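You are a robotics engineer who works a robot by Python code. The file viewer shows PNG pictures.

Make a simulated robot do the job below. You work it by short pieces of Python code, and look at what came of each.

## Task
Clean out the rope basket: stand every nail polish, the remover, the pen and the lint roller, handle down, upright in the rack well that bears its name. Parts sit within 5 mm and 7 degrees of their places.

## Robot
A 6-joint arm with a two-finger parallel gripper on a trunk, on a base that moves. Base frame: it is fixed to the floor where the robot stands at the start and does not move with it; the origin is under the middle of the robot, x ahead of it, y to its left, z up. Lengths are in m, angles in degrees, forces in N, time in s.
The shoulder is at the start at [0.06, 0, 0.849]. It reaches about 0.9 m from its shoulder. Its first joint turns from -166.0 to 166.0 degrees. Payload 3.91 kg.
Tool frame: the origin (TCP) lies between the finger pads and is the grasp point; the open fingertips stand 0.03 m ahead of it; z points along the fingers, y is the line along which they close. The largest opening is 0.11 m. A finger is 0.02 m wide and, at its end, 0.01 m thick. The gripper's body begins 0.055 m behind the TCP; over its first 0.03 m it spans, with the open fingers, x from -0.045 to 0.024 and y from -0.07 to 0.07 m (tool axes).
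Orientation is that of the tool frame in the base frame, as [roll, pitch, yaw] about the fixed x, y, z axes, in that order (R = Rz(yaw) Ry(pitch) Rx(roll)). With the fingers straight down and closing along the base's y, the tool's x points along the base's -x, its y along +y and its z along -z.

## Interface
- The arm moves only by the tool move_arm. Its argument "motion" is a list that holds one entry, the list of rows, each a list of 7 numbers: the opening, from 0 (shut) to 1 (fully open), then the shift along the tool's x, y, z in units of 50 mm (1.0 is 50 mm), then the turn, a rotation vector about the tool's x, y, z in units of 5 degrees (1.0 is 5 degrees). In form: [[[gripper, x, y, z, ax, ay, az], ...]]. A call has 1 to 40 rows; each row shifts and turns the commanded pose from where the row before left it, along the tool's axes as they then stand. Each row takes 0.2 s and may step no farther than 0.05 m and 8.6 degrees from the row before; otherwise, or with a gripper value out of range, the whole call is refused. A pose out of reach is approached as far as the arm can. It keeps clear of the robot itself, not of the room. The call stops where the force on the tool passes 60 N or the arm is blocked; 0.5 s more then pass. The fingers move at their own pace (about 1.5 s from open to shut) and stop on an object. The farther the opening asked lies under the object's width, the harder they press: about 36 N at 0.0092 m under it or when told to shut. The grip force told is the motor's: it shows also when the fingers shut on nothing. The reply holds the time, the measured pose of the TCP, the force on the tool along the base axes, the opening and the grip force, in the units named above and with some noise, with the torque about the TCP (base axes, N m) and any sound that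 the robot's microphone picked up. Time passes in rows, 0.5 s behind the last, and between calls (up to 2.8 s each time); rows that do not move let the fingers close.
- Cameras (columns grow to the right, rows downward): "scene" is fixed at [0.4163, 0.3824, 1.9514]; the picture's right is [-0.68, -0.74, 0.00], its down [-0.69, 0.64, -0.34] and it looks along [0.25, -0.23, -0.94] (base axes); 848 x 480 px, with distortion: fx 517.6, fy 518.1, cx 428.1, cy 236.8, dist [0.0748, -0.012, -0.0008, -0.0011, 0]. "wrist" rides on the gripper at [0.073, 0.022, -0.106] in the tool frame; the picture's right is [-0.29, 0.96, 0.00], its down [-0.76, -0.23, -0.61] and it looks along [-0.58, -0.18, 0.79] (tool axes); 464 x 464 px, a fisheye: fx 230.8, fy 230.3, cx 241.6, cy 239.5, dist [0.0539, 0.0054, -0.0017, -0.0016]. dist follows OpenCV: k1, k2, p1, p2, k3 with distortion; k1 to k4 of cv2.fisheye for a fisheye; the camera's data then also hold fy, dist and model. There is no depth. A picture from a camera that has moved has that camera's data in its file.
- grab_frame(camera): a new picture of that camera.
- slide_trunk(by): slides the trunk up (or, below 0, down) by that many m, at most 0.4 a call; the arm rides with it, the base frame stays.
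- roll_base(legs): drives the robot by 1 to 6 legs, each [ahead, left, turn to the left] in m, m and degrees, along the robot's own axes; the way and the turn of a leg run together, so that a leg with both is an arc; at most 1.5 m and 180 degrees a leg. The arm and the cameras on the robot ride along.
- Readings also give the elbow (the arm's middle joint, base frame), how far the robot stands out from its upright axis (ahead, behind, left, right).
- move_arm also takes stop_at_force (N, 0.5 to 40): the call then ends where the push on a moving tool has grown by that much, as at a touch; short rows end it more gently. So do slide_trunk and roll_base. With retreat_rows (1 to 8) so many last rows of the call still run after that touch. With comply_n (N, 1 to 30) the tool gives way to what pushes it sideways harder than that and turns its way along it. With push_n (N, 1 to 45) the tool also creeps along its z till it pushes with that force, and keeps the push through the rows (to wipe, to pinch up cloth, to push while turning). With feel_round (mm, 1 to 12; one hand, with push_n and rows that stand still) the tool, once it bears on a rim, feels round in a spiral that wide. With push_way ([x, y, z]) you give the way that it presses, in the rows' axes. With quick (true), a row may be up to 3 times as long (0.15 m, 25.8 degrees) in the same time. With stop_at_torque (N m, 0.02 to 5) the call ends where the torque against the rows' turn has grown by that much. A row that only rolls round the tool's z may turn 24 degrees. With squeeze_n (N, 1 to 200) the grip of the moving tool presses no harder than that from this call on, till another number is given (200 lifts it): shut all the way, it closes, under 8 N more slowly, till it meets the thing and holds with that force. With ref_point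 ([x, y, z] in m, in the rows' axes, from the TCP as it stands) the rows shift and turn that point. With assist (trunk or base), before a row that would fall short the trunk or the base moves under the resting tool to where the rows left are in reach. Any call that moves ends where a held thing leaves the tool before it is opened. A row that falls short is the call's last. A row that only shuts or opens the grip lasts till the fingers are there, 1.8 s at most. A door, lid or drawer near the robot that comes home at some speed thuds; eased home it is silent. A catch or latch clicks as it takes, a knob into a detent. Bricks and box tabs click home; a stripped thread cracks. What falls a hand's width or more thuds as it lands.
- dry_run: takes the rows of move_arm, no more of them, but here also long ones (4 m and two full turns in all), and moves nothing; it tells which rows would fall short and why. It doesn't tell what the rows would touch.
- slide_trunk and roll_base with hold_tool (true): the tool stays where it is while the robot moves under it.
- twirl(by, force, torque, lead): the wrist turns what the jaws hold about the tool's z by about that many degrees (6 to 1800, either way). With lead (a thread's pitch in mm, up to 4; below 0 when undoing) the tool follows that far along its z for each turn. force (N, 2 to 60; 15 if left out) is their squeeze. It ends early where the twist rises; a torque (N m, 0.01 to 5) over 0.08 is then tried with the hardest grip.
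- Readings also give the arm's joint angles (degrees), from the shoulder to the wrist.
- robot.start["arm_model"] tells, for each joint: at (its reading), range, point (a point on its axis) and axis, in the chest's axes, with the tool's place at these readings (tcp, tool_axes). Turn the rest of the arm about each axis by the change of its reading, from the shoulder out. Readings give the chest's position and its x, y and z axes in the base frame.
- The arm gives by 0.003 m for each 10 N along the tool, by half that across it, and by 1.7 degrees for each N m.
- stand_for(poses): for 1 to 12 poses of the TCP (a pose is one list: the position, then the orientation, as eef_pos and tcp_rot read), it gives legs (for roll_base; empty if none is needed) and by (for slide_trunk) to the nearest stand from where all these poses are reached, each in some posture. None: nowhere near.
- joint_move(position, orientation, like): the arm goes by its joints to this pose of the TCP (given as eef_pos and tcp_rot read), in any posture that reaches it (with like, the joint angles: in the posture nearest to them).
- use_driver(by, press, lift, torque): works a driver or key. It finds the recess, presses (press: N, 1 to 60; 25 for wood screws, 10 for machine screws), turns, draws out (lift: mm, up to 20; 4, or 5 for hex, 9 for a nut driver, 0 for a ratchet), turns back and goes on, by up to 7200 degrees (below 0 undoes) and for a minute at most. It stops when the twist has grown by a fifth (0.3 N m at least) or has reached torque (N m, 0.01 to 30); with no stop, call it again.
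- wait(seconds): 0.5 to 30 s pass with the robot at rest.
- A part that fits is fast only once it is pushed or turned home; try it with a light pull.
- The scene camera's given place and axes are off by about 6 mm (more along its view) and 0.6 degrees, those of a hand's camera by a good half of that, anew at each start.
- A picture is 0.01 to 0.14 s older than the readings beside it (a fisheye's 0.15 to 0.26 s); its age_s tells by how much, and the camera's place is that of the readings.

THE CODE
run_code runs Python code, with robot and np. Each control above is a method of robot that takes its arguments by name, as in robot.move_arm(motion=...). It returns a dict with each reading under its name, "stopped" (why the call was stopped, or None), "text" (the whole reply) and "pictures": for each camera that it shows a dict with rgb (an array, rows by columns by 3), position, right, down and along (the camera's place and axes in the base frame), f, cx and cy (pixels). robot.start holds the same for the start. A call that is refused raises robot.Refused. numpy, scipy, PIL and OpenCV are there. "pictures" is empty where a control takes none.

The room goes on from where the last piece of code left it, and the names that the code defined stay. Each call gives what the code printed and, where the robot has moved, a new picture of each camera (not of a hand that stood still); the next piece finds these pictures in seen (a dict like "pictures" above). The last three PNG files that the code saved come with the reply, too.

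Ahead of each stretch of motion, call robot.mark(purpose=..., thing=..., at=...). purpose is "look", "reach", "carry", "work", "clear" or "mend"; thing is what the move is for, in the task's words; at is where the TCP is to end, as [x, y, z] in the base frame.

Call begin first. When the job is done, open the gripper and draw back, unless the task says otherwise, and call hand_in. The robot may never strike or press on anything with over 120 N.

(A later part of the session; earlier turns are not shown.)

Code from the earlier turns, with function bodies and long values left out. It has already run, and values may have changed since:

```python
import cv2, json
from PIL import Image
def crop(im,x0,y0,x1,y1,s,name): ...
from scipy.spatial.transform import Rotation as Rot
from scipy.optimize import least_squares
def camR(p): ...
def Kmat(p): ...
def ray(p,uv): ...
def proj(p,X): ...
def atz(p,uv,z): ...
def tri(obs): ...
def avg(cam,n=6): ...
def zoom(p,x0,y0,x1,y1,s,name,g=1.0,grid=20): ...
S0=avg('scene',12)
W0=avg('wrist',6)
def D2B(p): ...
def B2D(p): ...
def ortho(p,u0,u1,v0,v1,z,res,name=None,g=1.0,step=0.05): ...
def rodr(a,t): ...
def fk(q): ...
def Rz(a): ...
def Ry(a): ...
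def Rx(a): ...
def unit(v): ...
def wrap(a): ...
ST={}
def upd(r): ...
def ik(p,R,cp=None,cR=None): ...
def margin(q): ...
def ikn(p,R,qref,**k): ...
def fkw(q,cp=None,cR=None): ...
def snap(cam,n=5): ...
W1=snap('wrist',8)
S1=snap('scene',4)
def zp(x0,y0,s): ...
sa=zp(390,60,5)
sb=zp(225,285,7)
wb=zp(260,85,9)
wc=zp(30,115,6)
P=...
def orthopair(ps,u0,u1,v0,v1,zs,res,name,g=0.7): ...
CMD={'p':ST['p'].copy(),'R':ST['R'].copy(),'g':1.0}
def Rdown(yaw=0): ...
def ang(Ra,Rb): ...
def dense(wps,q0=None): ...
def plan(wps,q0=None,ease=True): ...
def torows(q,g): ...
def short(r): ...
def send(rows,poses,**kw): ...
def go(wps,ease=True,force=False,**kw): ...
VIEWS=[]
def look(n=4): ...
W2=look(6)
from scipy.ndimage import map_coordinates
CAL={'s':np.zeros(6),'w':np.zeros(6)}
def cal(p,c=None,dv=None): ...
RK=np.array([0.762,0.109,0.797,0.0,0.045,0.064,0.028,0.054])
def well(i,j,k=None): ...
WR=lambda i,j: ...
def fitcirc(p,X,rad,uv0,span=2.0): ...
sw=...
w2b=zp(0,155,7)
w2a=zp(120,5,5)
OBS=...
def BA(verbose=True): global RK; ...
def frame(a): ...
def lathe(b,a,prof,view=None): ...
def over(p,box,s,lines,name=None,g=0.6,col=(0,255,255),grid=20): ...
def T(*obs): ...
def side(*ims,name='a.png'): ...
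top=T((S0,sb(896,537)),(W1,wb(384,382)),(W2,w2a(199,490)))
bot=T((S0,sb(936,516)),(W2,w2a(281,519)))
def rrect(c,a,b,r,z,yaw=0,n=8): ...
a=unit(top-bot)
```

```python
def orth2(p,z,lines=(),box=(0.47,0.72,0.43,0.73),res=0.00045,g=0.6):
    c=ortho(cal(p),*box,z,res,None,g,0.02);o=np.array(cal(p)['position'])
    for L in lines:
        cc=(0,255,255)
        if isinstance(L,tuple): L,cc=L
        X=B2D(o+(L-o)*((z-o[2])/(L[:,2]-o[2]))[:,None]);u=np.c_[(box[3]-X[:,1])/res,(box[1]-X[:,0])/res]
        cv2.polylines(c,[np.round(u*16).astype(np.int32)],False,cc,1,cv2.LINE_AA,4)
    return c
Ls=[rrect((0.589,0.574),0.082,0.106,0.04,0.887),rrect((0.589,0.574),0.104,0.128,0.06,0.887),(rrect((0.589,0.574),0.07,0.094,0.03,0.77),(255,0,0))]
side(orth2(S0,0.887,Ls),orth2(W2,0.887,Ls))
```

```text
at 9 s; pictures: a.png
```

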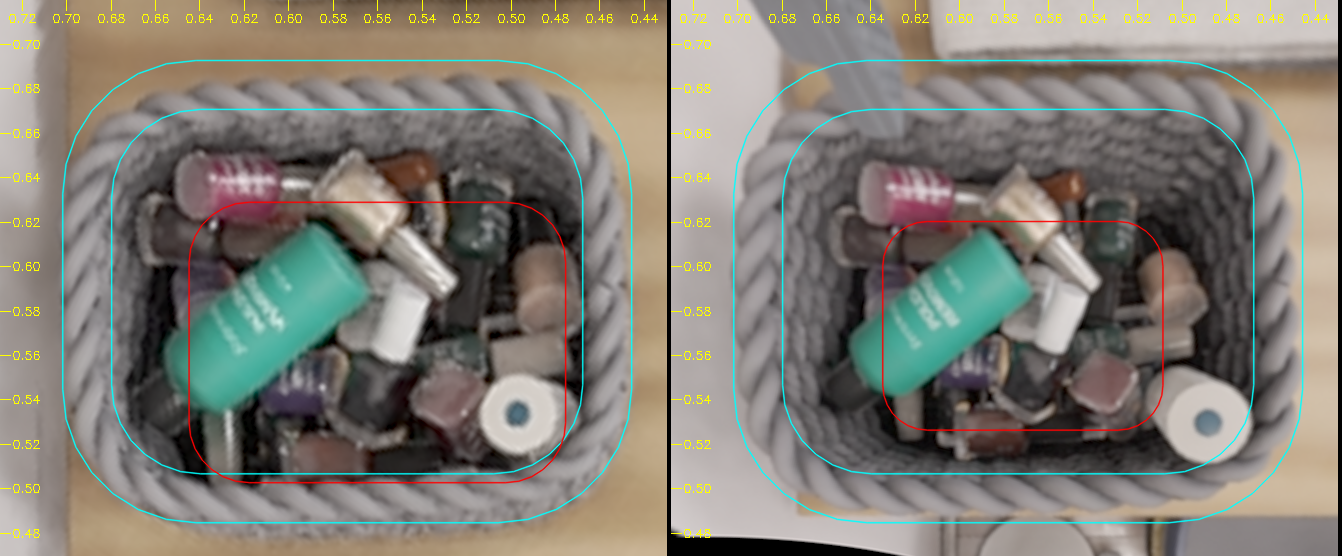

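```python
WT=dict(W2);  # the wrist view in tool coordinates
def toolview(p):
    q=dict(p);q['position']=np.array([.073,.022,-.106])
    for k in('right','down','along'): q[k]=CAMT[k]
    return q
CAMT={k:np.mean([v['tR'].T@v[k] for v in VIEWS],0) for k in('right','down','along')}
print(CAMT,[v['tR'].T@(v['position']-v['tp']) for v in VIEWS])
def box(x0,x1,y0,y1,z0,z1):
    A=np.array([[x0,y0,z0],[x1,y0,z0],[x1,y1,z0],[x0,y1,z0],[x0,y0,z0]]);B=A.copy();B[:,2]=z1
    L=[A,B]+[np.array([A[i],B[i]]) for i in range(4)]
    return [np.vstack([np.linspace(l[i],l[i+1],8) for i in range(len(l)-1)]) for l in L]
Ls=box(-.01,.01,.055,.065,-.055,.03)+box(-.01,.01,-.055,-.065,-.055,.03)+[(l,(255,0,0)) for l in box(-.045,.024,-.07,.07,-.085,-.055)]
tv=toolview(W2)
side(over(tv,(85,210,195,330),6,Ls,g=.5,grid=10),over(tv,(305,160,435,290),6,Ls,g=.5,grid=10))
# scene view of the hand
def toW(L,p,R): return [(l[0]@R.T+p,l[1]) if isinstance(l,tuple) else l@R.T+p for l in L]
Ls2=Ls+[(l,(0,255,0)) for l in box(.06,.10,.005,.045,-.135,-.095)]
over(S1,(340,200,520,360),6,toW(Ls2,W1['tp'],W1['tR']),'b.png');
```

```text
{'right': array([-0.2891,  0.9573,  0.0005]), 'down': array([-0.7608, -0.2294, -0.6071]), 'along': array([-0.5809, -0.176 ,  0.7947])} [array([ 0.0721,  0.0219, -0.106 ]), array([ 0.0749,  0.0214, -0.1056])]
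at 9 s; pictures: a.png, b.png
```

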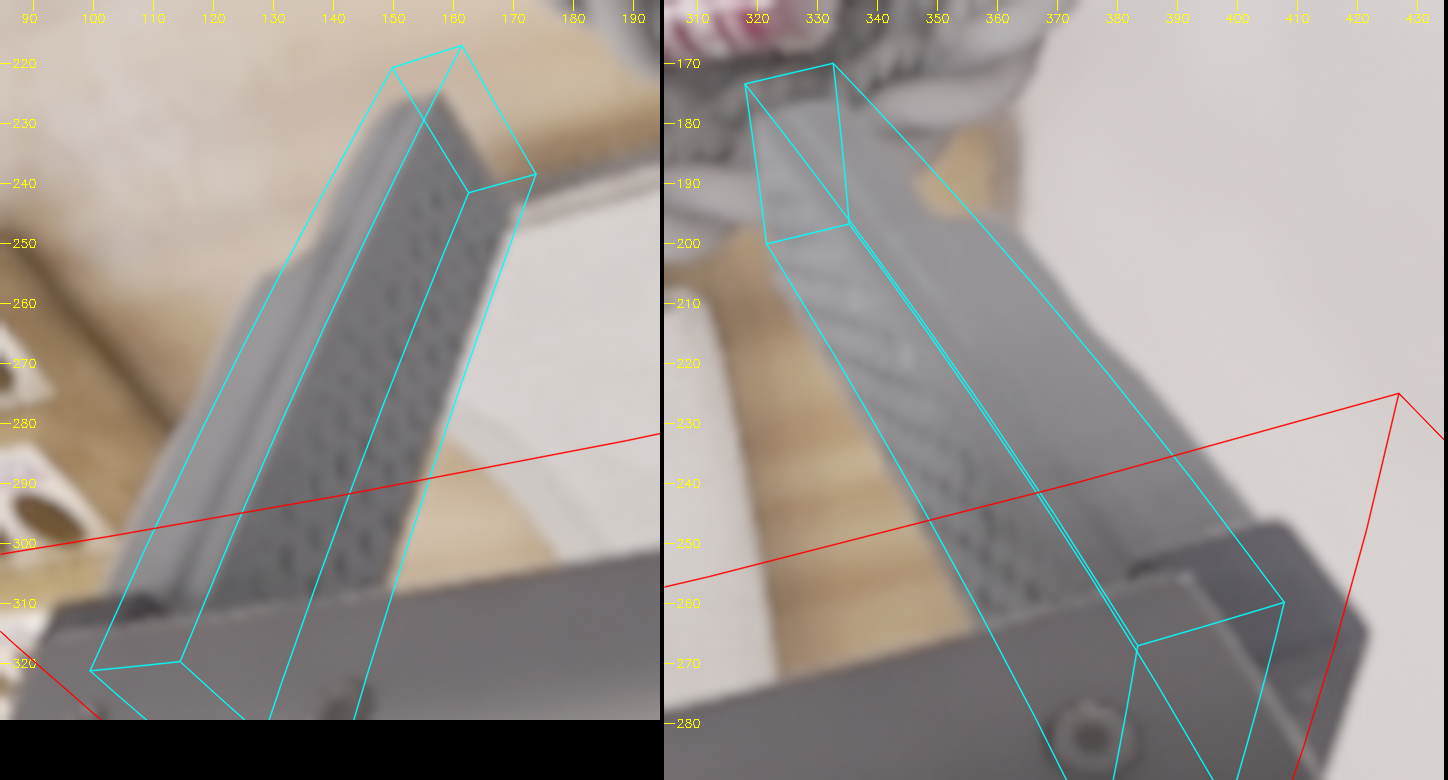

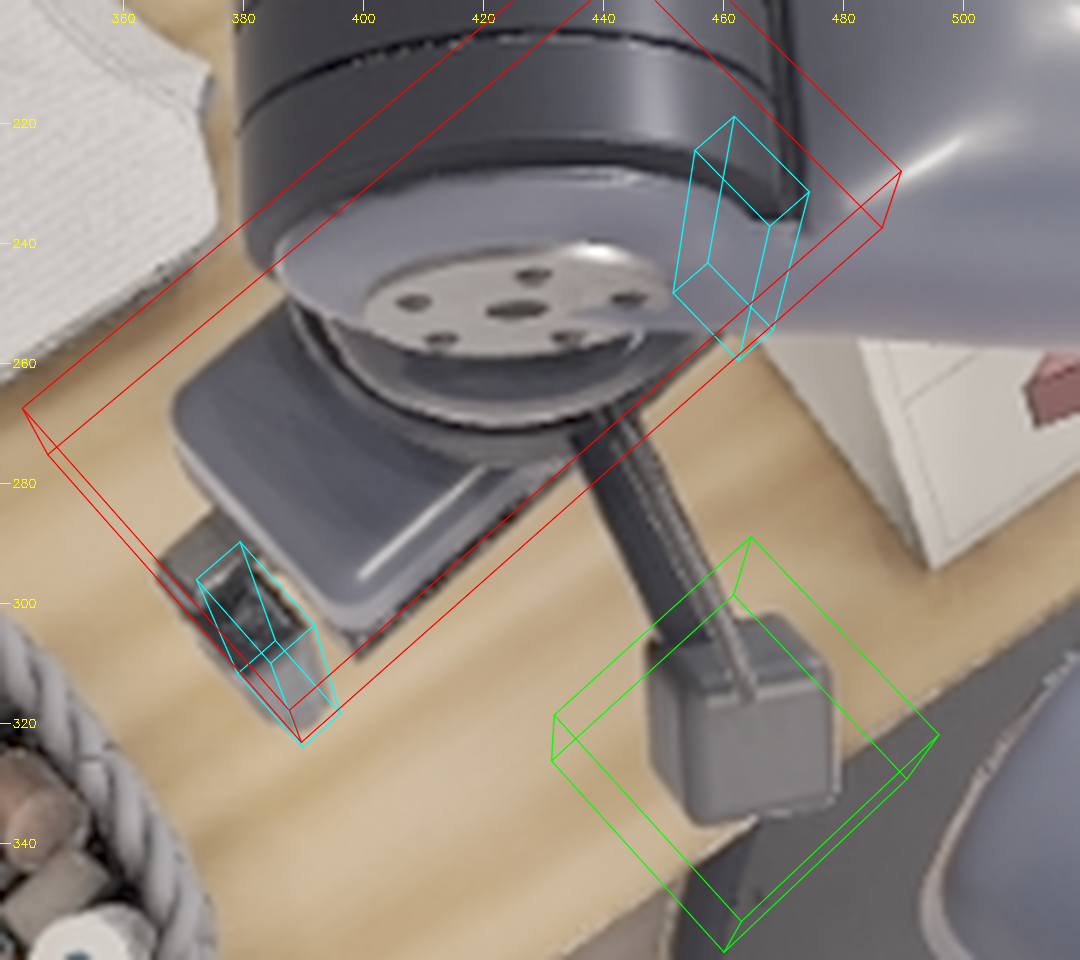

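```python
ZD=0.764
BK=dict(c=np.array([0.5865,0.573]),a=0.0755,b=0.105,r=0.04,yaw=0.0,top=0.898,taper=0.07)
def sdbox(P,lo,hi):
    lo=np.array(lo);hi=np.array(hi);q=np.abs(P-(lo+hi)/2)-(hi-lo)/2
    return np.linalg.norm(np.maximum(q,0),axis=-1)+np.minimum(q.max(-1),0)
def sdseg(P,a,b):
    ab=b-a;t=np.clip((P-a)@ab/(ab@ab),0,1);return np.linalg.norm(P-a-t[...,None]*ab,axis=-1)
def sdcyl(P,b,a,h,r):
    t=(P-b)@a;d=np.linalg.norm(P-b-t[...,None]*a,axis=-1)-r;e=np.abs(t-h/2)-h/2
    return np.hypot(np.maximum(d,0),np.maximum(e,0))+np.minimum(np.maximum(d,e),0)
def sdbasket(D):
    xy=(D[...,:2]-BK['c'])@Rz(BK['yaw'])[:2,:2];q=np.abs(xy)-[BK['a']-BK['r'],BK['b']-BK['r']]
    d=np.linalg.norm(np.maximum(q,0),axis=-1)+np.minimum(q.max(-1),0)-BK['r']
    zc=BK['top']-0.011;d=d+BK['taper']*np.clip(zc-D[...,2],0,1)-0.011
    return np.hypot(d,np.maximum(D[...,2]-zc,0))-0.011
PLACED={}   # name -> list of cylinders (base, axis, h, r)
EXTRA={}
def env(Pw,skip=()):
    D=B2D(Pw);E={}
    E['desk']=sdbox(D,[0.462,-0.55,0.70],[1.17,0.73,ZD]);E['wall']=0.738-D[...,1];E['basket']=sdbasket(D)
    n=unit([-(1.029-0.765),0,0.652-0.498])
    E['card']=np.maximum(np.maximum((D-[0.497,0,0.765])@n,(D-[0.655,0,1.029])@unit([0.264,0,0.038])),sdbox(D,[0.49,-0.272,0.7],[0.695,0.154,1.031]))
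    E['rack']=np.min([sdbox(D,[RK[0]-0.037+i*RK[5],RK[1]-0.363,0.7],[RK[0]+0.027+2*RK[5],RK[1]+0.028,RK[2]+i*RK[6]]) for i in range(3)],0)
    E['sweater']=sdbox(D,[0.765,0.27,0.7],[1.07,0.645,0.792])
    for k,cs in list(PLACED.items())+list(EXTRA.items()):
        if k not in skip: E[k]=np.min([sdcyl(Pw,*c) for c in cs],0)
    return {k:v for k,v in E.items() if k not in skip}
def handpts(w):
    Pn=[];lab=[]
    def add(p,r,l): Pn.append(list(p)+[r]);lab.append(l)
    for s in(1,-1):
        for z in np.arange(0.025,-0.056,-0.008):
            t=0.005 if z>0.003 else 0.006
            for x in(-0.005,0.005): add((x,s*(w/2+t),z),t,'finger')
        for z in(-0.062,-0.075):
            for x in(-0.006,0.004): add((x,s*(w/2+0.007),z),0.009,'carrier')
    for z in(-0.063,-0.08,-0.097,-0.114):
        for y in np.linspace(-.047,.047,7):
            for x in(-0.037,-0.02,0,0.016):
                if z==-0.063 or abs(y)>.04 or x in(-0.037,0.016): add((x,y,z),0.008,'body')
    add((0.08,0.024,-0.115),0.022,'cam');add((0.055,0.017,-0.128),0.01,'cam')
    for z in(-0.135,-0.16): add((0,0,z),0.037,'flange')
    add((0,0,-0.205),0.054,'wrist')
    return np.array(Pn),np.array(lab)
_HP={}
def HP(w):
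    k=round(w/0.002)
    if k not in _HP: _HP[k]=handpts(k*0.002)
    return _HP[k]
HELD=None  # dict(b,a,prof) in the tool frame
def heldpts(H):
    x,y=frame(H['a']);o=[];pr=np.array(H['prof'])
    for h in np.linspace(pr[0,0]+.002,pr[-1,0]-.002,12):
        r=np.interp(h,pr[:,0],pr[:,1])-.002
        for t in np.arange(8)*np.pi/4: o.append(list(H['b']+H['a']*h+r*(np.cos(t)*x+np.sin(t)*y))+[.002])
    return np.array(o)
def clear(p,R,w,q=None,held=None,skip=(),hskip=()):
    Pn,lab=HP(w);X=Pn[:,:3]@R.T+p;rad=Pn[:,3]
    if q is not None:
        _,_,s,e,wr=fkw(q);X=np.vstack([X,np.linspace(e,wr,8)[:-1],np.linspace(s,e,6)]);rad=np.r_[rad,.065,[.045]*6,[.06]*6];lab=np.r_[lab,['arm']*13]
    best=(9,'','')
    for k,d in env(X,skip).items():
        d=d-rad;i=d.argmin()
        if d[i]<best[0]: best=(float(d[i]),k,str(lab[i]))
    if held is not None:
        Hh=heldpts(held)
        for k,d in env(Hh[:,:3]@R.T+p,tuple(skip)+tuple(hskip)).items():
            d=(d-Hh[:,3]).min()
            if d<best[0]: best=(float(d),k,'held')
    return best
def pathclear(q,g,skip=(),hskip=(),held=None):
    out=[];q=np.vstack([ikn(CMD['p'],CMD['R'],q[0]),q]);g=np.r_[g[0],g]
    for i in range(1,len(q)):
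        for f in(.33,.67,1):
            qq=q[i-1]+(q[i]-q[i-1])*f;p,R=fkw(qq)[:2]
            out.append(clear(p,R,max(g[i]*.11,ST['w'] if held else 0),qq,held,skip,hskip)+(i,))
    return min(out)
def go(wps,ease=True,tol=0.002,skip=(),hskip=(),dry=False,pre=0,post=0,**kw):
    q,g=plan(wps,ease=ease);mg=[margin(x) for x in q]
    c=pathclear(q,g,skip,hskip,HELD);print('  rows',len(q),'clear %.4f %s %s row %d'%c,'jmargin %.0f'%min(mg))
    if min(mg)<-0.3: raise ValueError('joint limit %s'%q[np.argmin(mg)])
    if c[0]<tol: raise ValueError('collision')
    if dry: return q,g
    if post: q=np.vstack([q]+[q[-1]]*post);g=np.r_[g,[g[-1]]*post]
    rows,poses=torows(q,g)
    return send(rows,poses,**kw)
def Rfrom(z,x):
    z=unit(z);x=unit(np.array(x)-z*(np.array(x)@z));return np.c_[x,np.cross(z,x),z]
ax=unit(top-bot);Rg=Rfrom(-ax,D2B([-.72,-.69,0]))
for d in(0.015,0.02,0.025):
  for off in(0,0.003,0.006): print(d,off,clear(top+ax*(0.03-d)-Rg[:,0]*off,Rg,0.044))
pp=top+ax*0.055
robot.mark(purpose='reach',thing='lint roller',at=list(top+ax*0.008))
r=go([dict(p=pp,R=Rg,g=0.5,j=1,v=0.03)])
W3=look(6);zoom(W3,100,20,400,300,4,'a.png',0.7);
```

```text
0.015 0 (-0.004633376718917293, 'basket', 'finger')
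0.015 0.003 (-0.0026194318089652847, 'basket', 'finger')
0.015 0.006 (-0.0005667998641910909, 'basket', 'finger')
0.02 0 (-0.00499793904920635, 'basket', 'finger')
0.02 0.003 (-0.002836951661150955, 'basket', 'finger')
0.02 0.006 (-0.000677959921170008, 'basket', 'finger')
0.025 0 (-0.0050412379216537495, 'basket', 'finger')
0.025 0.003 (-0.0029294875538230175, 'basket', 'finger')
0.025 0.006 (-0.0008050434045480939, 'basket', 'finger')
  rows 9 clear 0.0271 basket finger row 9 jmargin 44
t12 D[0.5222 0.5007 0.9601] err[-1.  -0.3 -0.5] 0.1deg w0.0544 gf0 F[0.1, -0.4, 0.0] T[-0.03, -0.02, 0.01] q[-61  43  82 -11  59  32] joints allow a turn about the tool's z of: [140.0, -200.0]
at 12 s; pictures: scene, wrist, a.png
```

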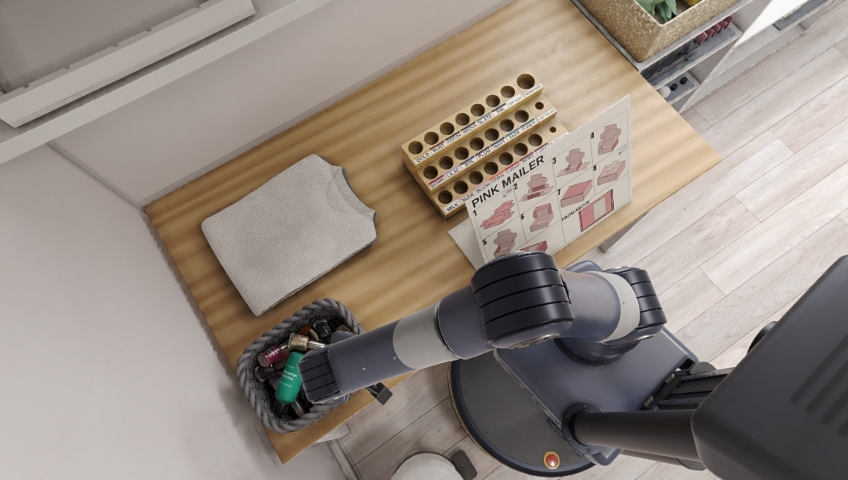

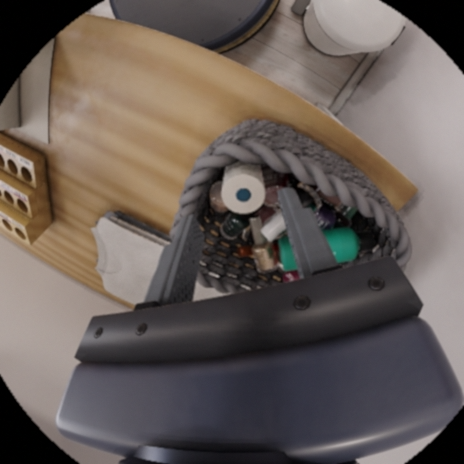

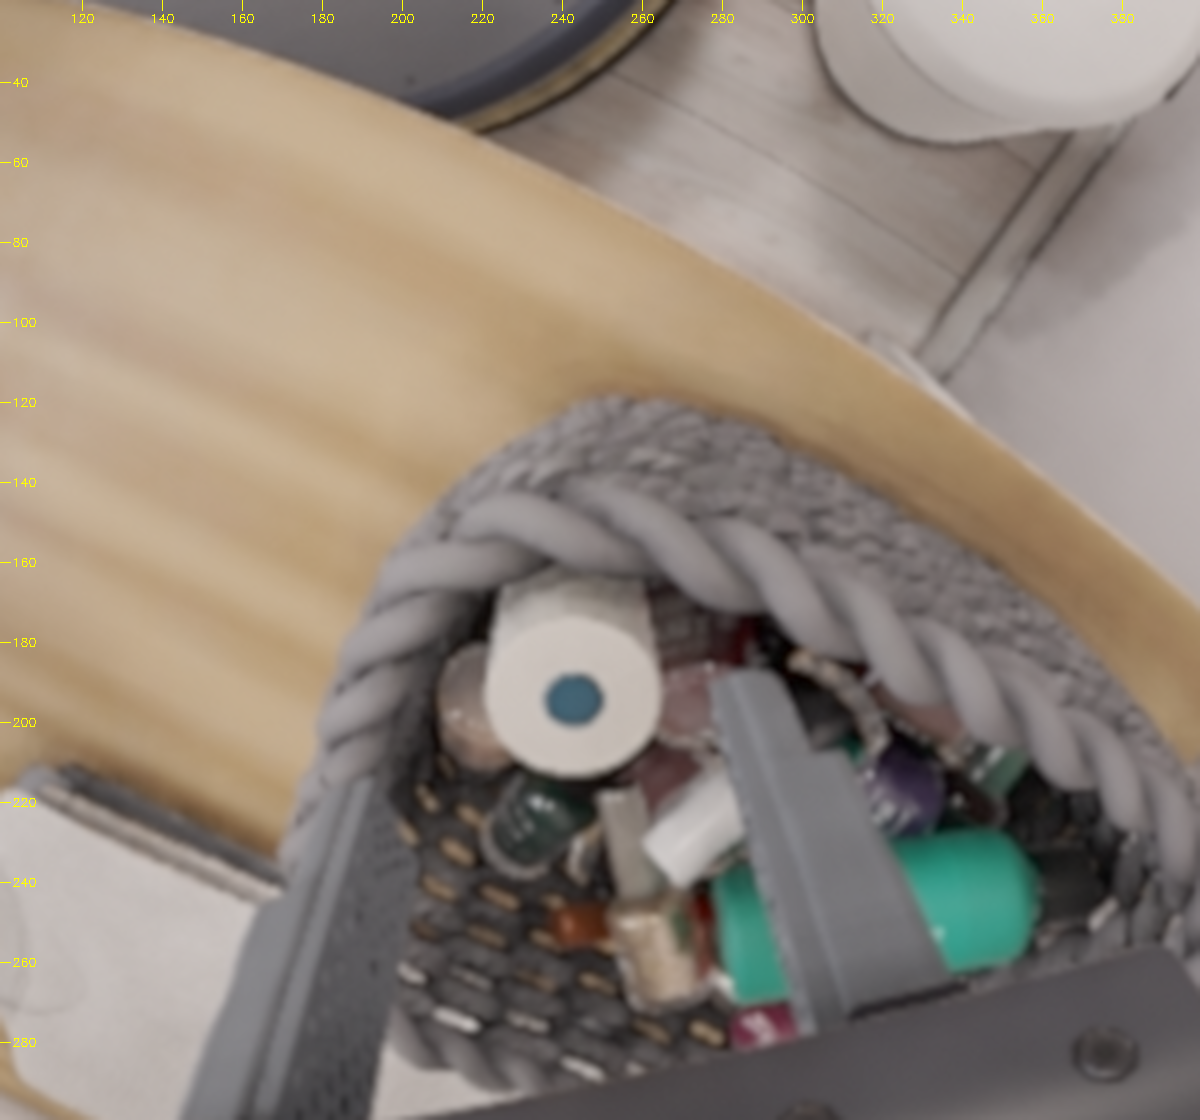

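```python
w3=zp(100,20,4)
OBS+=[(W3,'rollertop',np.array(w3(574,699)),.3),(W3,'deskFL',np.array([418,191.]),1.0)]
c=zoom(W3,0,110,70,250,7,None,1,10)
Ls=[rrect(BK['c'],BK['a']+.011,BK['b']+.011,.051,0.898),(rrect(BK['c'],BK['a'],BK['b'],.04,0.887),(255,0,0))]+lathe(top,-ax,[(0,.017),(.06,.017)],cal(W3))
w=ST['w']/2
Ls+=toW([(l,(255,255,0)) for l in box(-.01,.01,w,w+.01,-.055,.03)+box(-.01,.01,-w,-w-.01,-.055,.03)],W3['position']-W3['tR']@[.073,.022,-.106],W3['tR'])
side(c,over(W3,(150,120,350,310),5,Ls))
print(W3['tR'].T@(W3['position']-W3['tp']),W3['cmd'][1].T@(W3['position']-W3['cmd'][0]))
```

```text
[ 0.0707  0.0211 -0.1058] [ 0.0718  0.0213 -0.1054]
at 12 s; pictures: a.png
```

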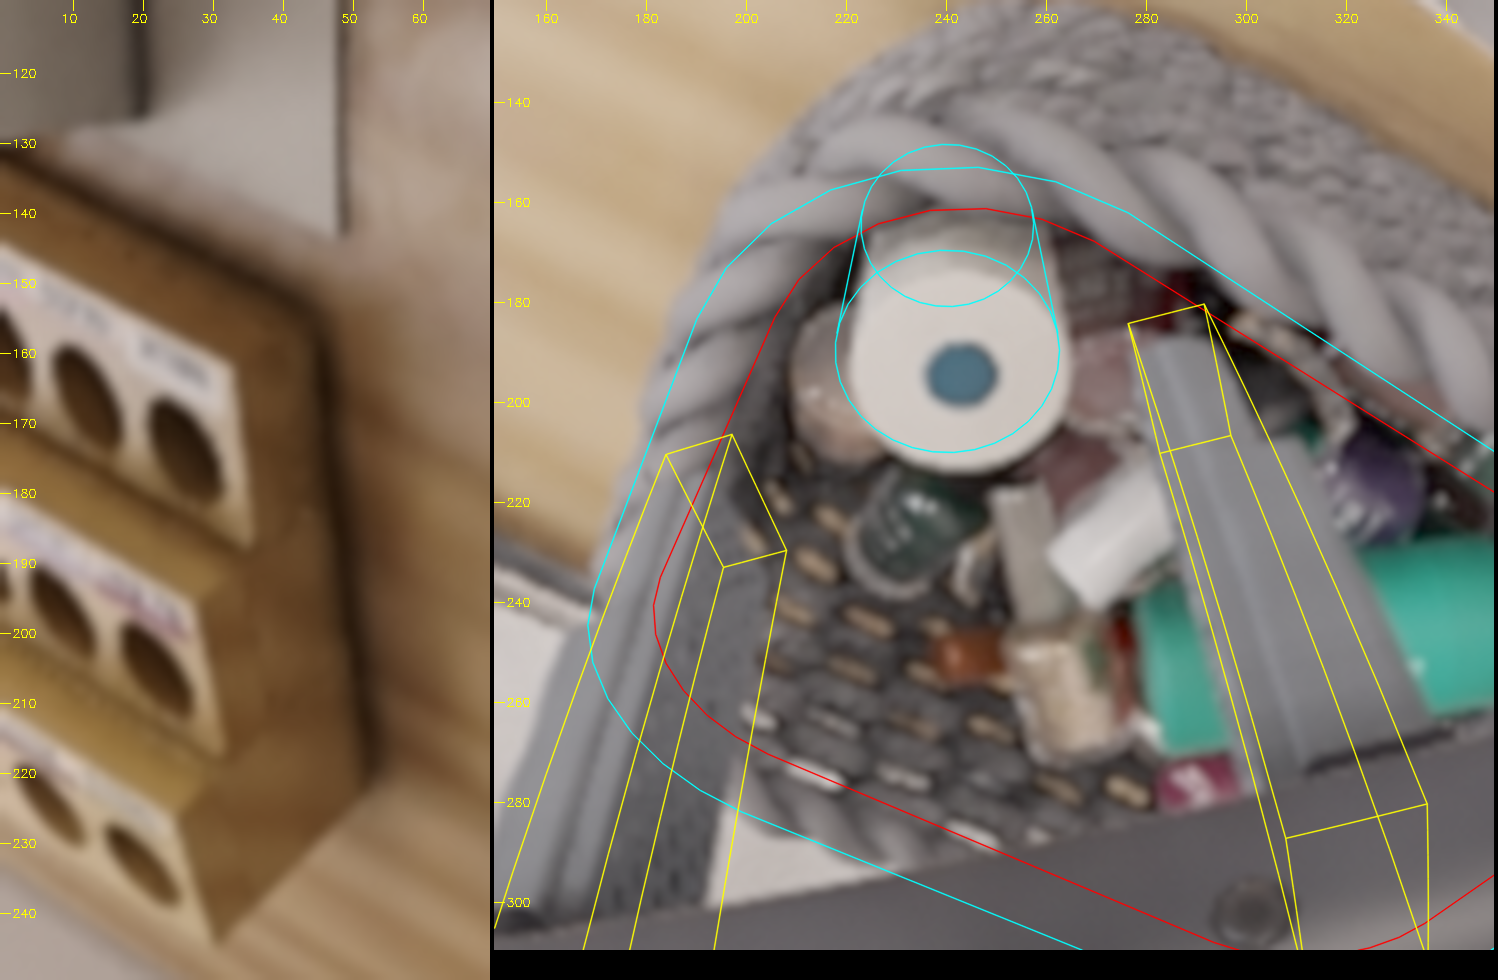

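```python
for k in range(4):
    r=robot.wait(seconds=0.5);p=robot.grab_frame(camera='wrist')['pictures']['wrist']
    R=Rot.from_euler('xyz',r['tcp_rot'],degrees=True).as_matrix()
    Rc=camR(p).T@np.array([CAMT[k] for k in('right','down','along')])
    print(r['clock'],(np.array(r['eef_pos'])-CMD['p'])*1e3,np.degrees(Rot.from_matrix(CMD['R'].T@R).as_rotvec()),(p['position']-CMD['p']-CMD['R']@[.073,.022,-.106])*1e3,np.degrees(Rot.from_matrix(CMD['R'].T@Rc).as_rotvec()),r['joint angles'])
print((W3['position']-CMD['p']-CMD['R']@[.073,.022,-.106])*1e3)
```

```text
12.4 [-1.4403 -0.1238 -0.0341] [-0.029  -0.0158 -0.0994] [ 1.0536  0.3219 -0.0669] [ 0.0149  0.0606 -0.0655] [-61.4, 42.6, 0.0, 81.6, -11.3, 59.3, 31.6]
12.9 [-1.4403 -0.1238 -0.1341] [-0.029  -0.0158 -0.0994] [ 1.0536  0.3219 -0.1669] [ 0.0194  0.0679 -0.0606] [-61.4, 42.6, 0.0, 81.6, -11.3, 59.3, 31.6]
13.4 [-1.4403 -0.1238 -0.1341] [-0.029  -0.0158 -0.0994] [ 1.0536  0.3219 -0.1669] [ 0.0176  0.0664 -0.0622] [-61.4, 42.6, 0.0, 81.6, -11.3, 59.3, 31.6]
13.9 [-1.4403 -0.1238 -0.1341] [-0.029  -0.0158 -0.0994] [ 1.0536  0.3219 -0.1669] [ 0.0176  0.0664 -0.0622] [-61.4, 42.6, 0.0, 81.6, -11.3, 59.3, 31.6]
[ 1.4536  0.1219 -0.4669]
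at 14 s; pictures: scene, wrist
```

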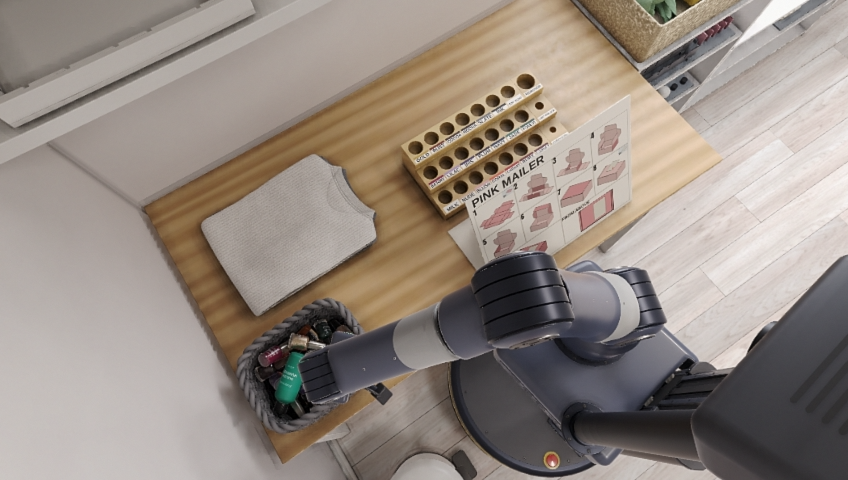

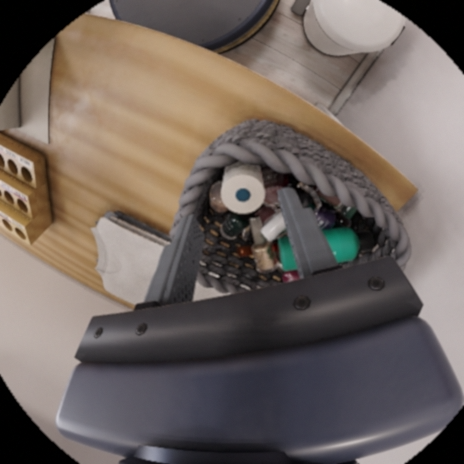

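```python
CAMP=np.array([.073,.022,-.106]);CAMM=Rot.from_matrix(np.array([CAMT[k] for k in('right','down','along')]).T).as_matrix()
def setpose(p,tp,tR):
    p['tp']=np.array(tp);p['tR']=np.array(tR);p['position']=tp+tR@CAMP;p['right'],p['down'],p['along']=(tR@CAMM).T
def campose(p):
    R=Rot.from_matrix(camR(p).T).as_matrix()@CAMM.T;return p['position']-R@CAMP,R
def fuse(ps,ws):
    return np.average([a for a,b in ps],0,ws),Rot.from_matrix([b for a,b in ps]).mean(ws).as_matrix()
for v in (W2,W3): setpose(v,*fuse([campose(v),(v['tp'],v['tR']),v['cmd']],[1,1,2]))
setpose(W1,*fuse([campose(W1),(W1['tp'],W1['tR'])],[1,1]))
setpose(W0,*fuse([campose(W0),(np.array(robot.start['eef_pos']),Rot.from_euler('xyz',robot.start['tcp_rot'],degrees=True).as_matrix())],[1,1]))
def send(rows,poses,**kw):
    for i in range(0,len(rows),40):
        r=robot.move_arm(motion=[rows[i:i+40]],**kw);upd(r)
        k=min(len(rows),i+40)-1;CMD['g']=rows[k][0]
        if r['stopped']: break
        CMD['p'],CMD['R']=poses[k]
    short(r)
    m=[(ST['p'],ST['R'])]
    if 'wrist' in r['pictures']: m.append(campose(r['pictures']['wrist']))
    m=fuse(m,[1]*len(m));ST['m']=m
    if r['stopped'] or np.linalg.norm(m[0]-CMD['p'])>0.004: CMD['p'],CMD['R']=m
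    elif np.linalg.norm(r['contact_force'])<3: CMD['p'],CMD['R']=fuse([m,(CMD['p'],CMD['R'])],[.35,.65])
    return r
def look(n=4):
    p=snap('wrist',n);p['w']=ST['w'];p['q']=ST['q'].copy();setpose(p,*fuse([(CMD['p'],CMD['R']),campose(p)],[.85,.15]));VIEWS.append(p);return p
w3b=zp(0,110,7)
for k,uv in {(0,0):(186,450),(0,1):(87,398),(1,0):(157,670),(1,1):(63,620),(2,0):(142,865),(2,1):(50,806)}.items():
    cc,rad=fitcirc(cal(W3),well(*k),.018,w3b(*uv));OBS.append((W3,k,cc,.25))
OBS+=[(W3,'cardBK',np.array(w3b(342,238)),.6)]
OBS+=[(S0,'goldcap',np.array(sb(706,432)),.6),(W2,'goldcap',np.array(w2a(541,692)),.8),(W3,'goldcap',np.array(w3(618,795)),1.0)]
def edgepts(p,a,b,n=8,span=3,sign=0):
    g=p['rgb'].mean(2);a=np.array(a,float);b=np.array(b,float);t=unit(b-a);nn=np.array([t[1],-t[0]]);s=np.arange(-span,span+.01,.1);o=[]
    for f in np.linspace(0,1,n):
        c=a+(b-a)*f;pts=c+s[:,None,None]*nn+np.arange(-2,3)[None,:,None]*t
        d=np.gradient(map_coordinates(g,[pts[...,1],pts[...,0]],order=3).mean(1));d=np.abs(d) if sign==0 else d*sign
        w=np.clip(d-.6*d.max(),0,None);o.append(c+nn*(w*s).sum()/w.sum())
    return np.array(o)
# finger silhouettes at full opening: far (x=-0.01) edges of the inner faces, seen against the background
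FL=[(edgepts(W2,(167,253),(151,303),5),-.01,-.0549),(edgepts(W2,(325,209),(353,259),5),-.01,.0549)]
print(FL)
def fingerres(cw,tipz,hw):
    v=cal(toolview(W2),cw);o=[]
    for pts,x,y in FL:
        d=ray(v,pts);X=v['position']+d*((y-v['position'][1])/d[:,1])[:,None];o+=list((X[:,0]+hw)/.0012)
    for uv,X in [((157.5,224.8),(hw,-.0549,tipz)),((170,245),(-hw,-.0549,tipz)),((319.5,179),(hw,.0549,tipz)),((323,206),(-hw,.0549,tipz)),((193.7,213.2),(hw,-.0272,tipz)),((280,188.3),(hw,.0272,tipz))]:
        o+=list((proj(v,np.array(X))-uv)/1.2)
    return np.array(o+[(tipz-.029)/.003,(hw-.01)/.0005])
def BA(verbose=True):
    global RK
    keys=sorted({o[1] for o in OBS if isinstance(o[1],str)}); views=[]
    for o in OBS:
        if not any(o[0] is v for v in views): views.append(o[0])
    vi=np.array([[k for k,v in enumerate(views) if v is o[0]][0] for o in OBS])
    X0=[tri([(cal(o[0]),o[2]) for o in OBS if o[1]==k])[0] for k in keys];N=22
    x0=np.r_[CAL['s'],CAL['w'],RK,.028,.01,np.ravel(X0),np.zeros(6*len(views))]
    uv=np.array([o[2] for o in OBS]);sg=np.array([o[3] for o in OBS])[:,None]
    def res(x):
        X=x[N:N+3*len(keys)].reshape(-1,3);dv=x[N+3*len(keys):].reshape(-1,6)
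        Wl={(i,j):well(i,j,x[12:20]) for i in range(3) for j in range(8)}
        PX=np.array([X[keys.index(o[1])] if isinstance(o[1],str) else Wl[o[1]] for o in OBS]);e=np.zeros_like(uv);pr=[]
        for k,v in enumerate(views):
            fe=v['model']=='fisheye'
            e[vi==k]=proj(cal(v,x[6:12] if fe else x[:6],dv[k]),PX[vi==k])-uv[vi==k]
            pr.append(dv[k]/(np.r_[[.0006]*3,[np.radians(.12)]*3] if fe else 1e-6))
        return np.r_[(e/sg).ravel(),x[:6]/np.r_[.005,.005,.009,[np.radians(.5)]*3],x[6:12]/np.r_[.0025,.0025,.004,[np.radians(.3)]*3],np.ravel(pr),fingerres(x[6:12],x[20],x[21])]
    s=least_squares(res,x0,x_scale=1e-3,loss='soft_l1',f_scale=2)
    x=s.x;CAL['s']=x[:6];CAL['w']=x[6:12];RK=x[12:20];sd=np.sqrt(np.diag(np.linalg.inv(s.jac.T@s.jac)))
    print('scene',x[:3]*1e3,np.degrees(x[3:6]),'\nwrist',x[6:9]*1e3,np.degrees(x[9:12]),'sd',sd[6:9]*1e3,np.degrees(sd[9:12]),'\nRK',RK,'sd',sd[12:20],'tip',x[20:22],sd[20],np.round(fingerres(x[6:12],x[20],x[21]),1))
    e=res(x)[:2*len(OBS)].reshape(-1,2)*sg
    for k,X in zip(keys,x[N:N+3*len(keys)].reshape(-1,3)): PT[k]=X
    if verbose:
        for k in range(len(views)): print(k,(vi==k).sum(),'rms %.2f'%np.sqrt((e[vi==k]**2).mean()),np.round(x[N+3*len(keys):].reshape(-1,6)[k]*[1e3,1e3,1e3,57,57,57],2))
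        for k in keys: print(k,B2D(PT[k]))
    return e
PT={}
e=BA()
```

```text
[(array([[167.272 , 253.087 ],
       [162.9059, 265.4699],
       [158.7492, 277.9197],
       [154.6133, 290.3763],
       [150.4704, 302.8305]]), -0.01, -0.0549), (array([[324.7347, 209.1486],
       [332.7803, 221.063 ],
       [339.7324, 233.5899],
       [346.7614, 246.0736],
       [353.5234, 258.7069]]), -0.01, 0.0549)]
scene [ 2.2478 -1.4043  0.9527] [-0.359  -0.0283 -0.0438] 
wrist [ 1.4103 -3.5707  4.007 ] [0.1189 0.237  0.5319] sd [0.437  1.4223 1.8839] [0.1466 0.1346 0.1614] 
RK [ 0.7568  0.1153  0.793  -0.0901  0.046   0.0641  0.026   0.0555] sd [0.002  0.0014 0.0029 0.2016 0.0002 0.0002 0.0003 0.0004] tip [0.0271 0.0098] 0.0022708244125319355 [ 0.3  0.3  0.1  0.1  0.2 -0.8  0.5  0.1  0.1  0.   0.2 -0.7  0.4  0.2  0.3 -0.   0.2 -0.2  0.1 -0.2 -3.1  1.3 -0.6 -0.5]
0 32 rms 0.14 [ 0. -0.  0. -0. -0. -0.]
1 15 rms 0.13 [ 0.17 -0.02  0.02 -0.04  0.03  0.07]
2 26 rms 0.22 [ 0.45 -0.24 -0.3   0.01  0.06 -0.12]
3 4 rms 0.82 [-0.01  0.04 -0.    0.01 -0.    0.11]
4 10 rms 0.36 [-0.72 -0.22  0.05  0.06 -0.08  0.01]
cardBK [0.6887 0.1545 0.7616]
cardBL [0.4969 0.1526 0.763 ]
cardTL [0.6487 0.1531 1.022 ]
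cardTR [ 0.6515 -0.2675  1.0233]
deskFL [0.4613 0.73   0.7593]
deskFR [ 0.4643 -0.5436  0.7394]
goldcap [0.6046 0.5344 0.8204]
rollertop [0.5308 0.4971 0.9027]
at 14 s; pictures: none, as the robot has not moved
```

```python
ZD=0.761;BK['top']=0.894;BK['c']=np.array([0.586,0.5745])
top=PT['rollertop'];bot=T((S0,sb(936,516)),(W2,w2a(281,519)));ax=unit(top-bot);print(B2D(ax))
Rg=Rfrom(-ax,CMD['R'][:,0]);pg=top+ax*0.008-Rg[:,0]*0.003
print(clear(pg,Rg,0.043))
r=go([dict(p=top+ax*0.034-Rg[:,0]*0.003,R=Rg,g=0.39,v=0.012),dict(p=pg,v=0.008)],tol=-0.004,stop_at_force=5)
def grip(f=15,n=1):
    r=send([[0.,0,0,0,0,0,0]]*n,[(CMD['p'],CMD['R'])]*n,squeeze_n=f);return r
if not r['stopped']: r=grip(18)
W=look(3);zoom(W,150,120,350,310,4,'a.png',0.7);
```

```text
tri [0.5414 0.4889 0.8298] [array([-0. , -0.1]), array([ 0. , -0.2])]
[-0.1432  0.1108  0.9835]
(-0.0015237491221778534, 'basket', 'finger')
  rows 8 clear -0.0018 basket finger row 7 jmargin 56
t16 D[0.533  0.499  0.9124] err[ 1.  -1.2  1.7] 0.1deg w0.0432 gf0 F[-0.8, 1.3, -0.8] T[-0.03, -0.03, -0.01] q[-60  48  82 -12  53  32] joints allow a turn about the tool's z of: [140.0, -200.0]
t18 D[0.5331 0.4996 0.9126] err[ 0.9 -0.3  1.3] 0.3deg w0.0326 gf17 F[-0.3, 0.4, 3.0] T[0.06, 0.03, 0.01] q[-60  48  82 -12  53  32] mean force: [-0.01, 0.5, 0.62] joints allow a turn about the tool's z of: [140.0, -200.0]
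at 18 s; pictures: scene, wrist, a.png
```

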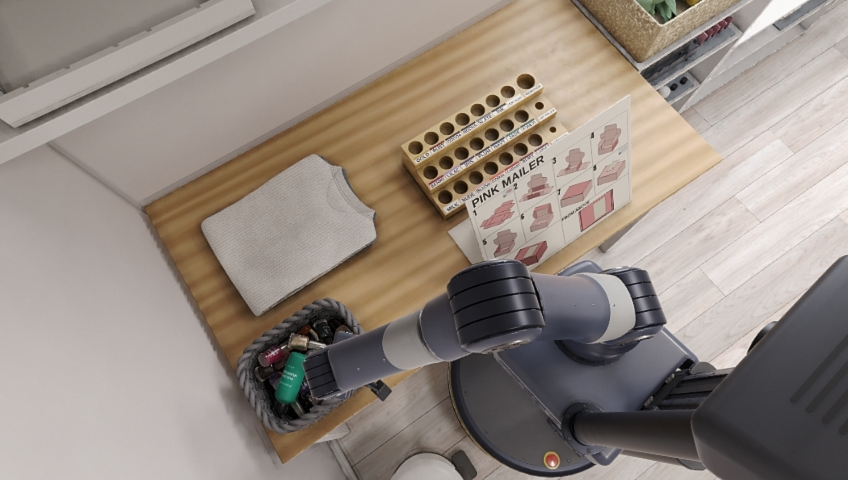

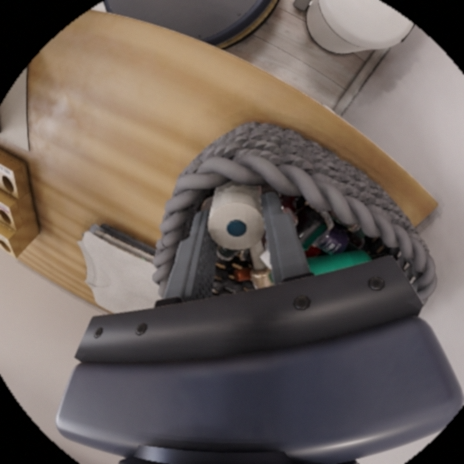

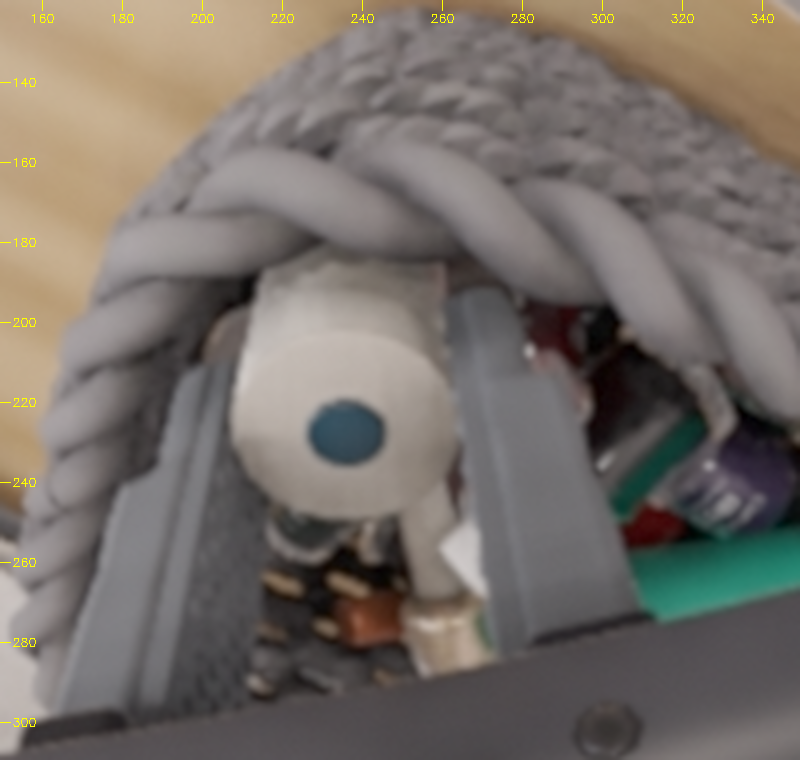

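```python
HELD=dict(b=np.array([.003,0,.155]),a=np.array([0,0,-1.]),prof=[(0,.009),(.08,.009),(.085,.017),(.145,.017)])
wl=well(1,7)
robot.mark(purpose='carry',thing='lint roller',at=list(wl+[0,0,0.11]))
p0=CMD['p']
r=go([dict(p=p0+ax*0.03-Rg[:,0]*0.004,v=0.012),dict(p=p0+ax*0.15-Rg[:,0]*0.012,v=0.025),dict(p=D2B([0.78,0.27,1.07]),R=Rdown(-40),j=1,b=2),dict(p=D2B([0.82,0.0,1.03]),R=Rdown(-90),j=1)],tol=-0.01)
W4=look(6);S2=snap('scene',6)
zoom(W4,100,20,400,300,4,'a.png',0.8);
```

```text
rows 28 clear -0.0059 basket held row 1 jmargin 40
t24 D[0.8198 0.0001 1.0292] err[-0.2  0.2 -0.8] 0.3deg w0.0325 gf17 F[-0.5, -0.9, -0.7] T[0.03, 0.01, -0.01] q[16 38 75  0 67 82] joints allow a turn about the tool's z of: [90.0, -250.0]
at 24 s; pictures: scene, wrist, a.png
```

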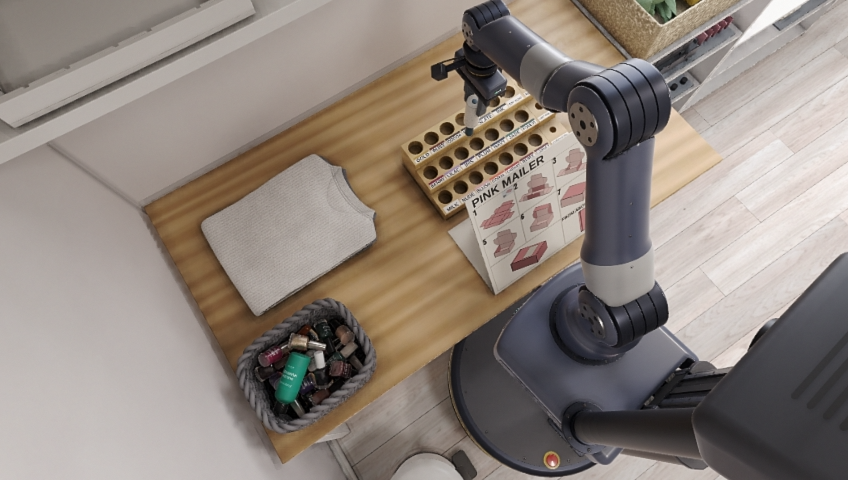

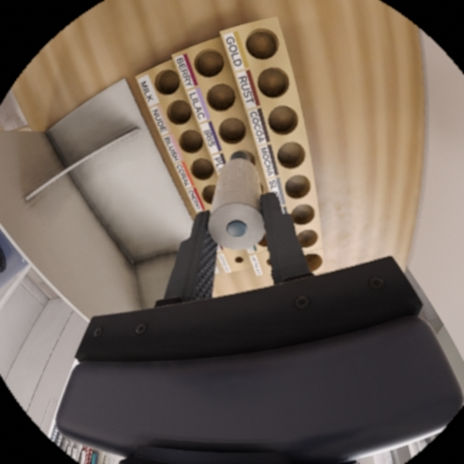

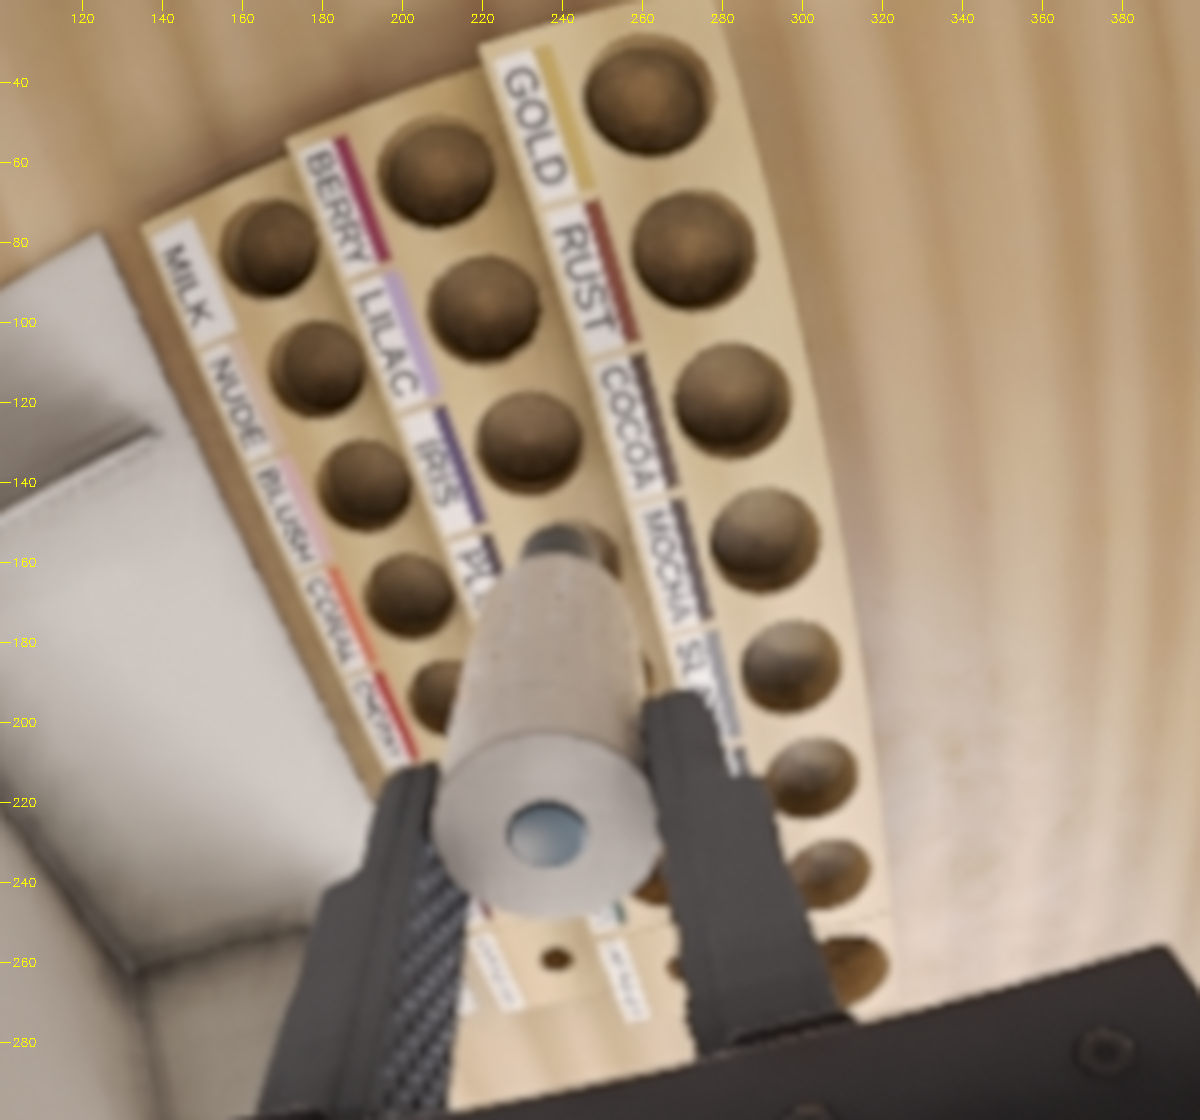

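```python
def addwells(v,keys,sig=.25):
    for k in keys:
        pc=cal(v);u0=proj(pc,well(*k));cc,rad=fitcirc(pc,well(*k),WR(*k),u0,span=4);cc,rad=fitcirc(pc,well(*k),WR(*k),cc,span=1.8)
        print(k,np.round(cc-u0,1),'%.1f'%(rad*2000),end=' | ');OBS.append((v,k,cc,sig))
    print()
addwells(W4,[(0,0),(0,1),(0,2),(0,3),(1,0),(1,1),(1,2),(2,0),(2,1),(2,2),(2,3),(2,4),(2,5),(0,7)])
OBS+=[(W4,'cardBK',np.array(w3(100,232)),.6)]
e=BA()
ROLL=[(0,.009),(.08,.009),(.08,.017),(.14,.017)]
def heldlines(v,H,tp=None,tR=None):
    tp=CMD['p'] if tp is None else tp;tR=CMD['R'] if tR is None else tR
    return lathe(tp+tR@H['b'],tR@H['a'],H['prof'],cal(v))
H=dict(b=np.array([.003,0,.15]),a=np.array([0,0,-1.]),prof=ROLL)
side(over(W4,(195,140,285,260),7,heldlines(W4,H),g=.8,grid=10),over(S2,(445,75,505,145),12,heldlines(S2,H),g=.8,grid=10))
```

```text
(0, 0) [-2.2  2.6] 35.4 | (0, 1) [-2.1  2.4] 35.4 | (0, 2) [-2.   2.1] 35.4 | (0, 3) [-1.8  1.9] 35.3 | (1, 0) [-2.9  2.6] 35.4 | (1, 1) [-2.8  2.5] 35.1 | (1, 2) [-2.5  2.3] 35.3 | (2, 0) [-3.3  2.3] 35.7 | (2, 1) [-3.1  2.3] 35.5 | (2, 2) [-2.9  2.3] 35.5 | (2, 3) [-2.7  2.1] 35.6 | (2, 4) [-2.5  1.9] 35.4 | (2, 5) [-2.1  1.7] 34.8 | (0, 7) [-2.4  1.3] 14.8 | 
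scene [ 1.8699 -1.7347  0.8711] [-0.4345  0.0754  0.1937] 
wrist [ 1.9231 -3.1637  3.5981] [0.2278 0.0568 0.7257] sd [0.3492 1.3592 1.8455] [0.0957 0.0937 0.1072] 
RK [ 0.7538  0.1146  0.7938 -0.3512  0.046   0.064   0.0259  0.0554] sd [0.0008 0.0007 0.0024 0.1156 0.0001 0.0001 0.0002 0.0003] tip [0.0269 0.0097] 0.002229549179179077 [ 0.5  0.4  0.3  0.2  0.3 -0.7  0.5  0.1  0.1  0.   0.3 -0.3  0.5  0.4 -0.1 -0.1  0.  -0.4  0.1  0.  -3.4  1.4 -0.7 -0.6]
0 32 rms 0.14 [ 0. -0.  0. -0.  0.  0.]
1 15 rms 0.13 [ 0.17 -0.05 -0.02 -0.04  0.03  0.07]
2 26 rms 0.23 [ 0.14 -0.16 -0.27 -0.01  0.02 -0.13]
3 4 rms 0.77 [ 0.11  0.02 -0.04  0.02  0.04  0.11]
4 10 rms 0.35 [-0.61 -0.33 -0.05  0.07 -0.1   0.01]
5 15 rms 0.16 [ 0.19 -0.23 -0.08  0.05 -0.02  0.04]
cardBK [0.6863 0.1538 0.7622]
cardBL [0.4944 0.1528 0.764 ]
cardTL [0.6463 0.1529 1.0233]
cardTR [ 0.6473 -0.2672  1.0242]
deskFL [0.4616 0.7303 0.7594]
deskFR [ 0.4588 -0.5423  0.7401]
goldcap [0.6041 0.534  0.8208]
rollertop [0.5302 0.4971 0.9032]
at 24 s; pictures: a.png
```

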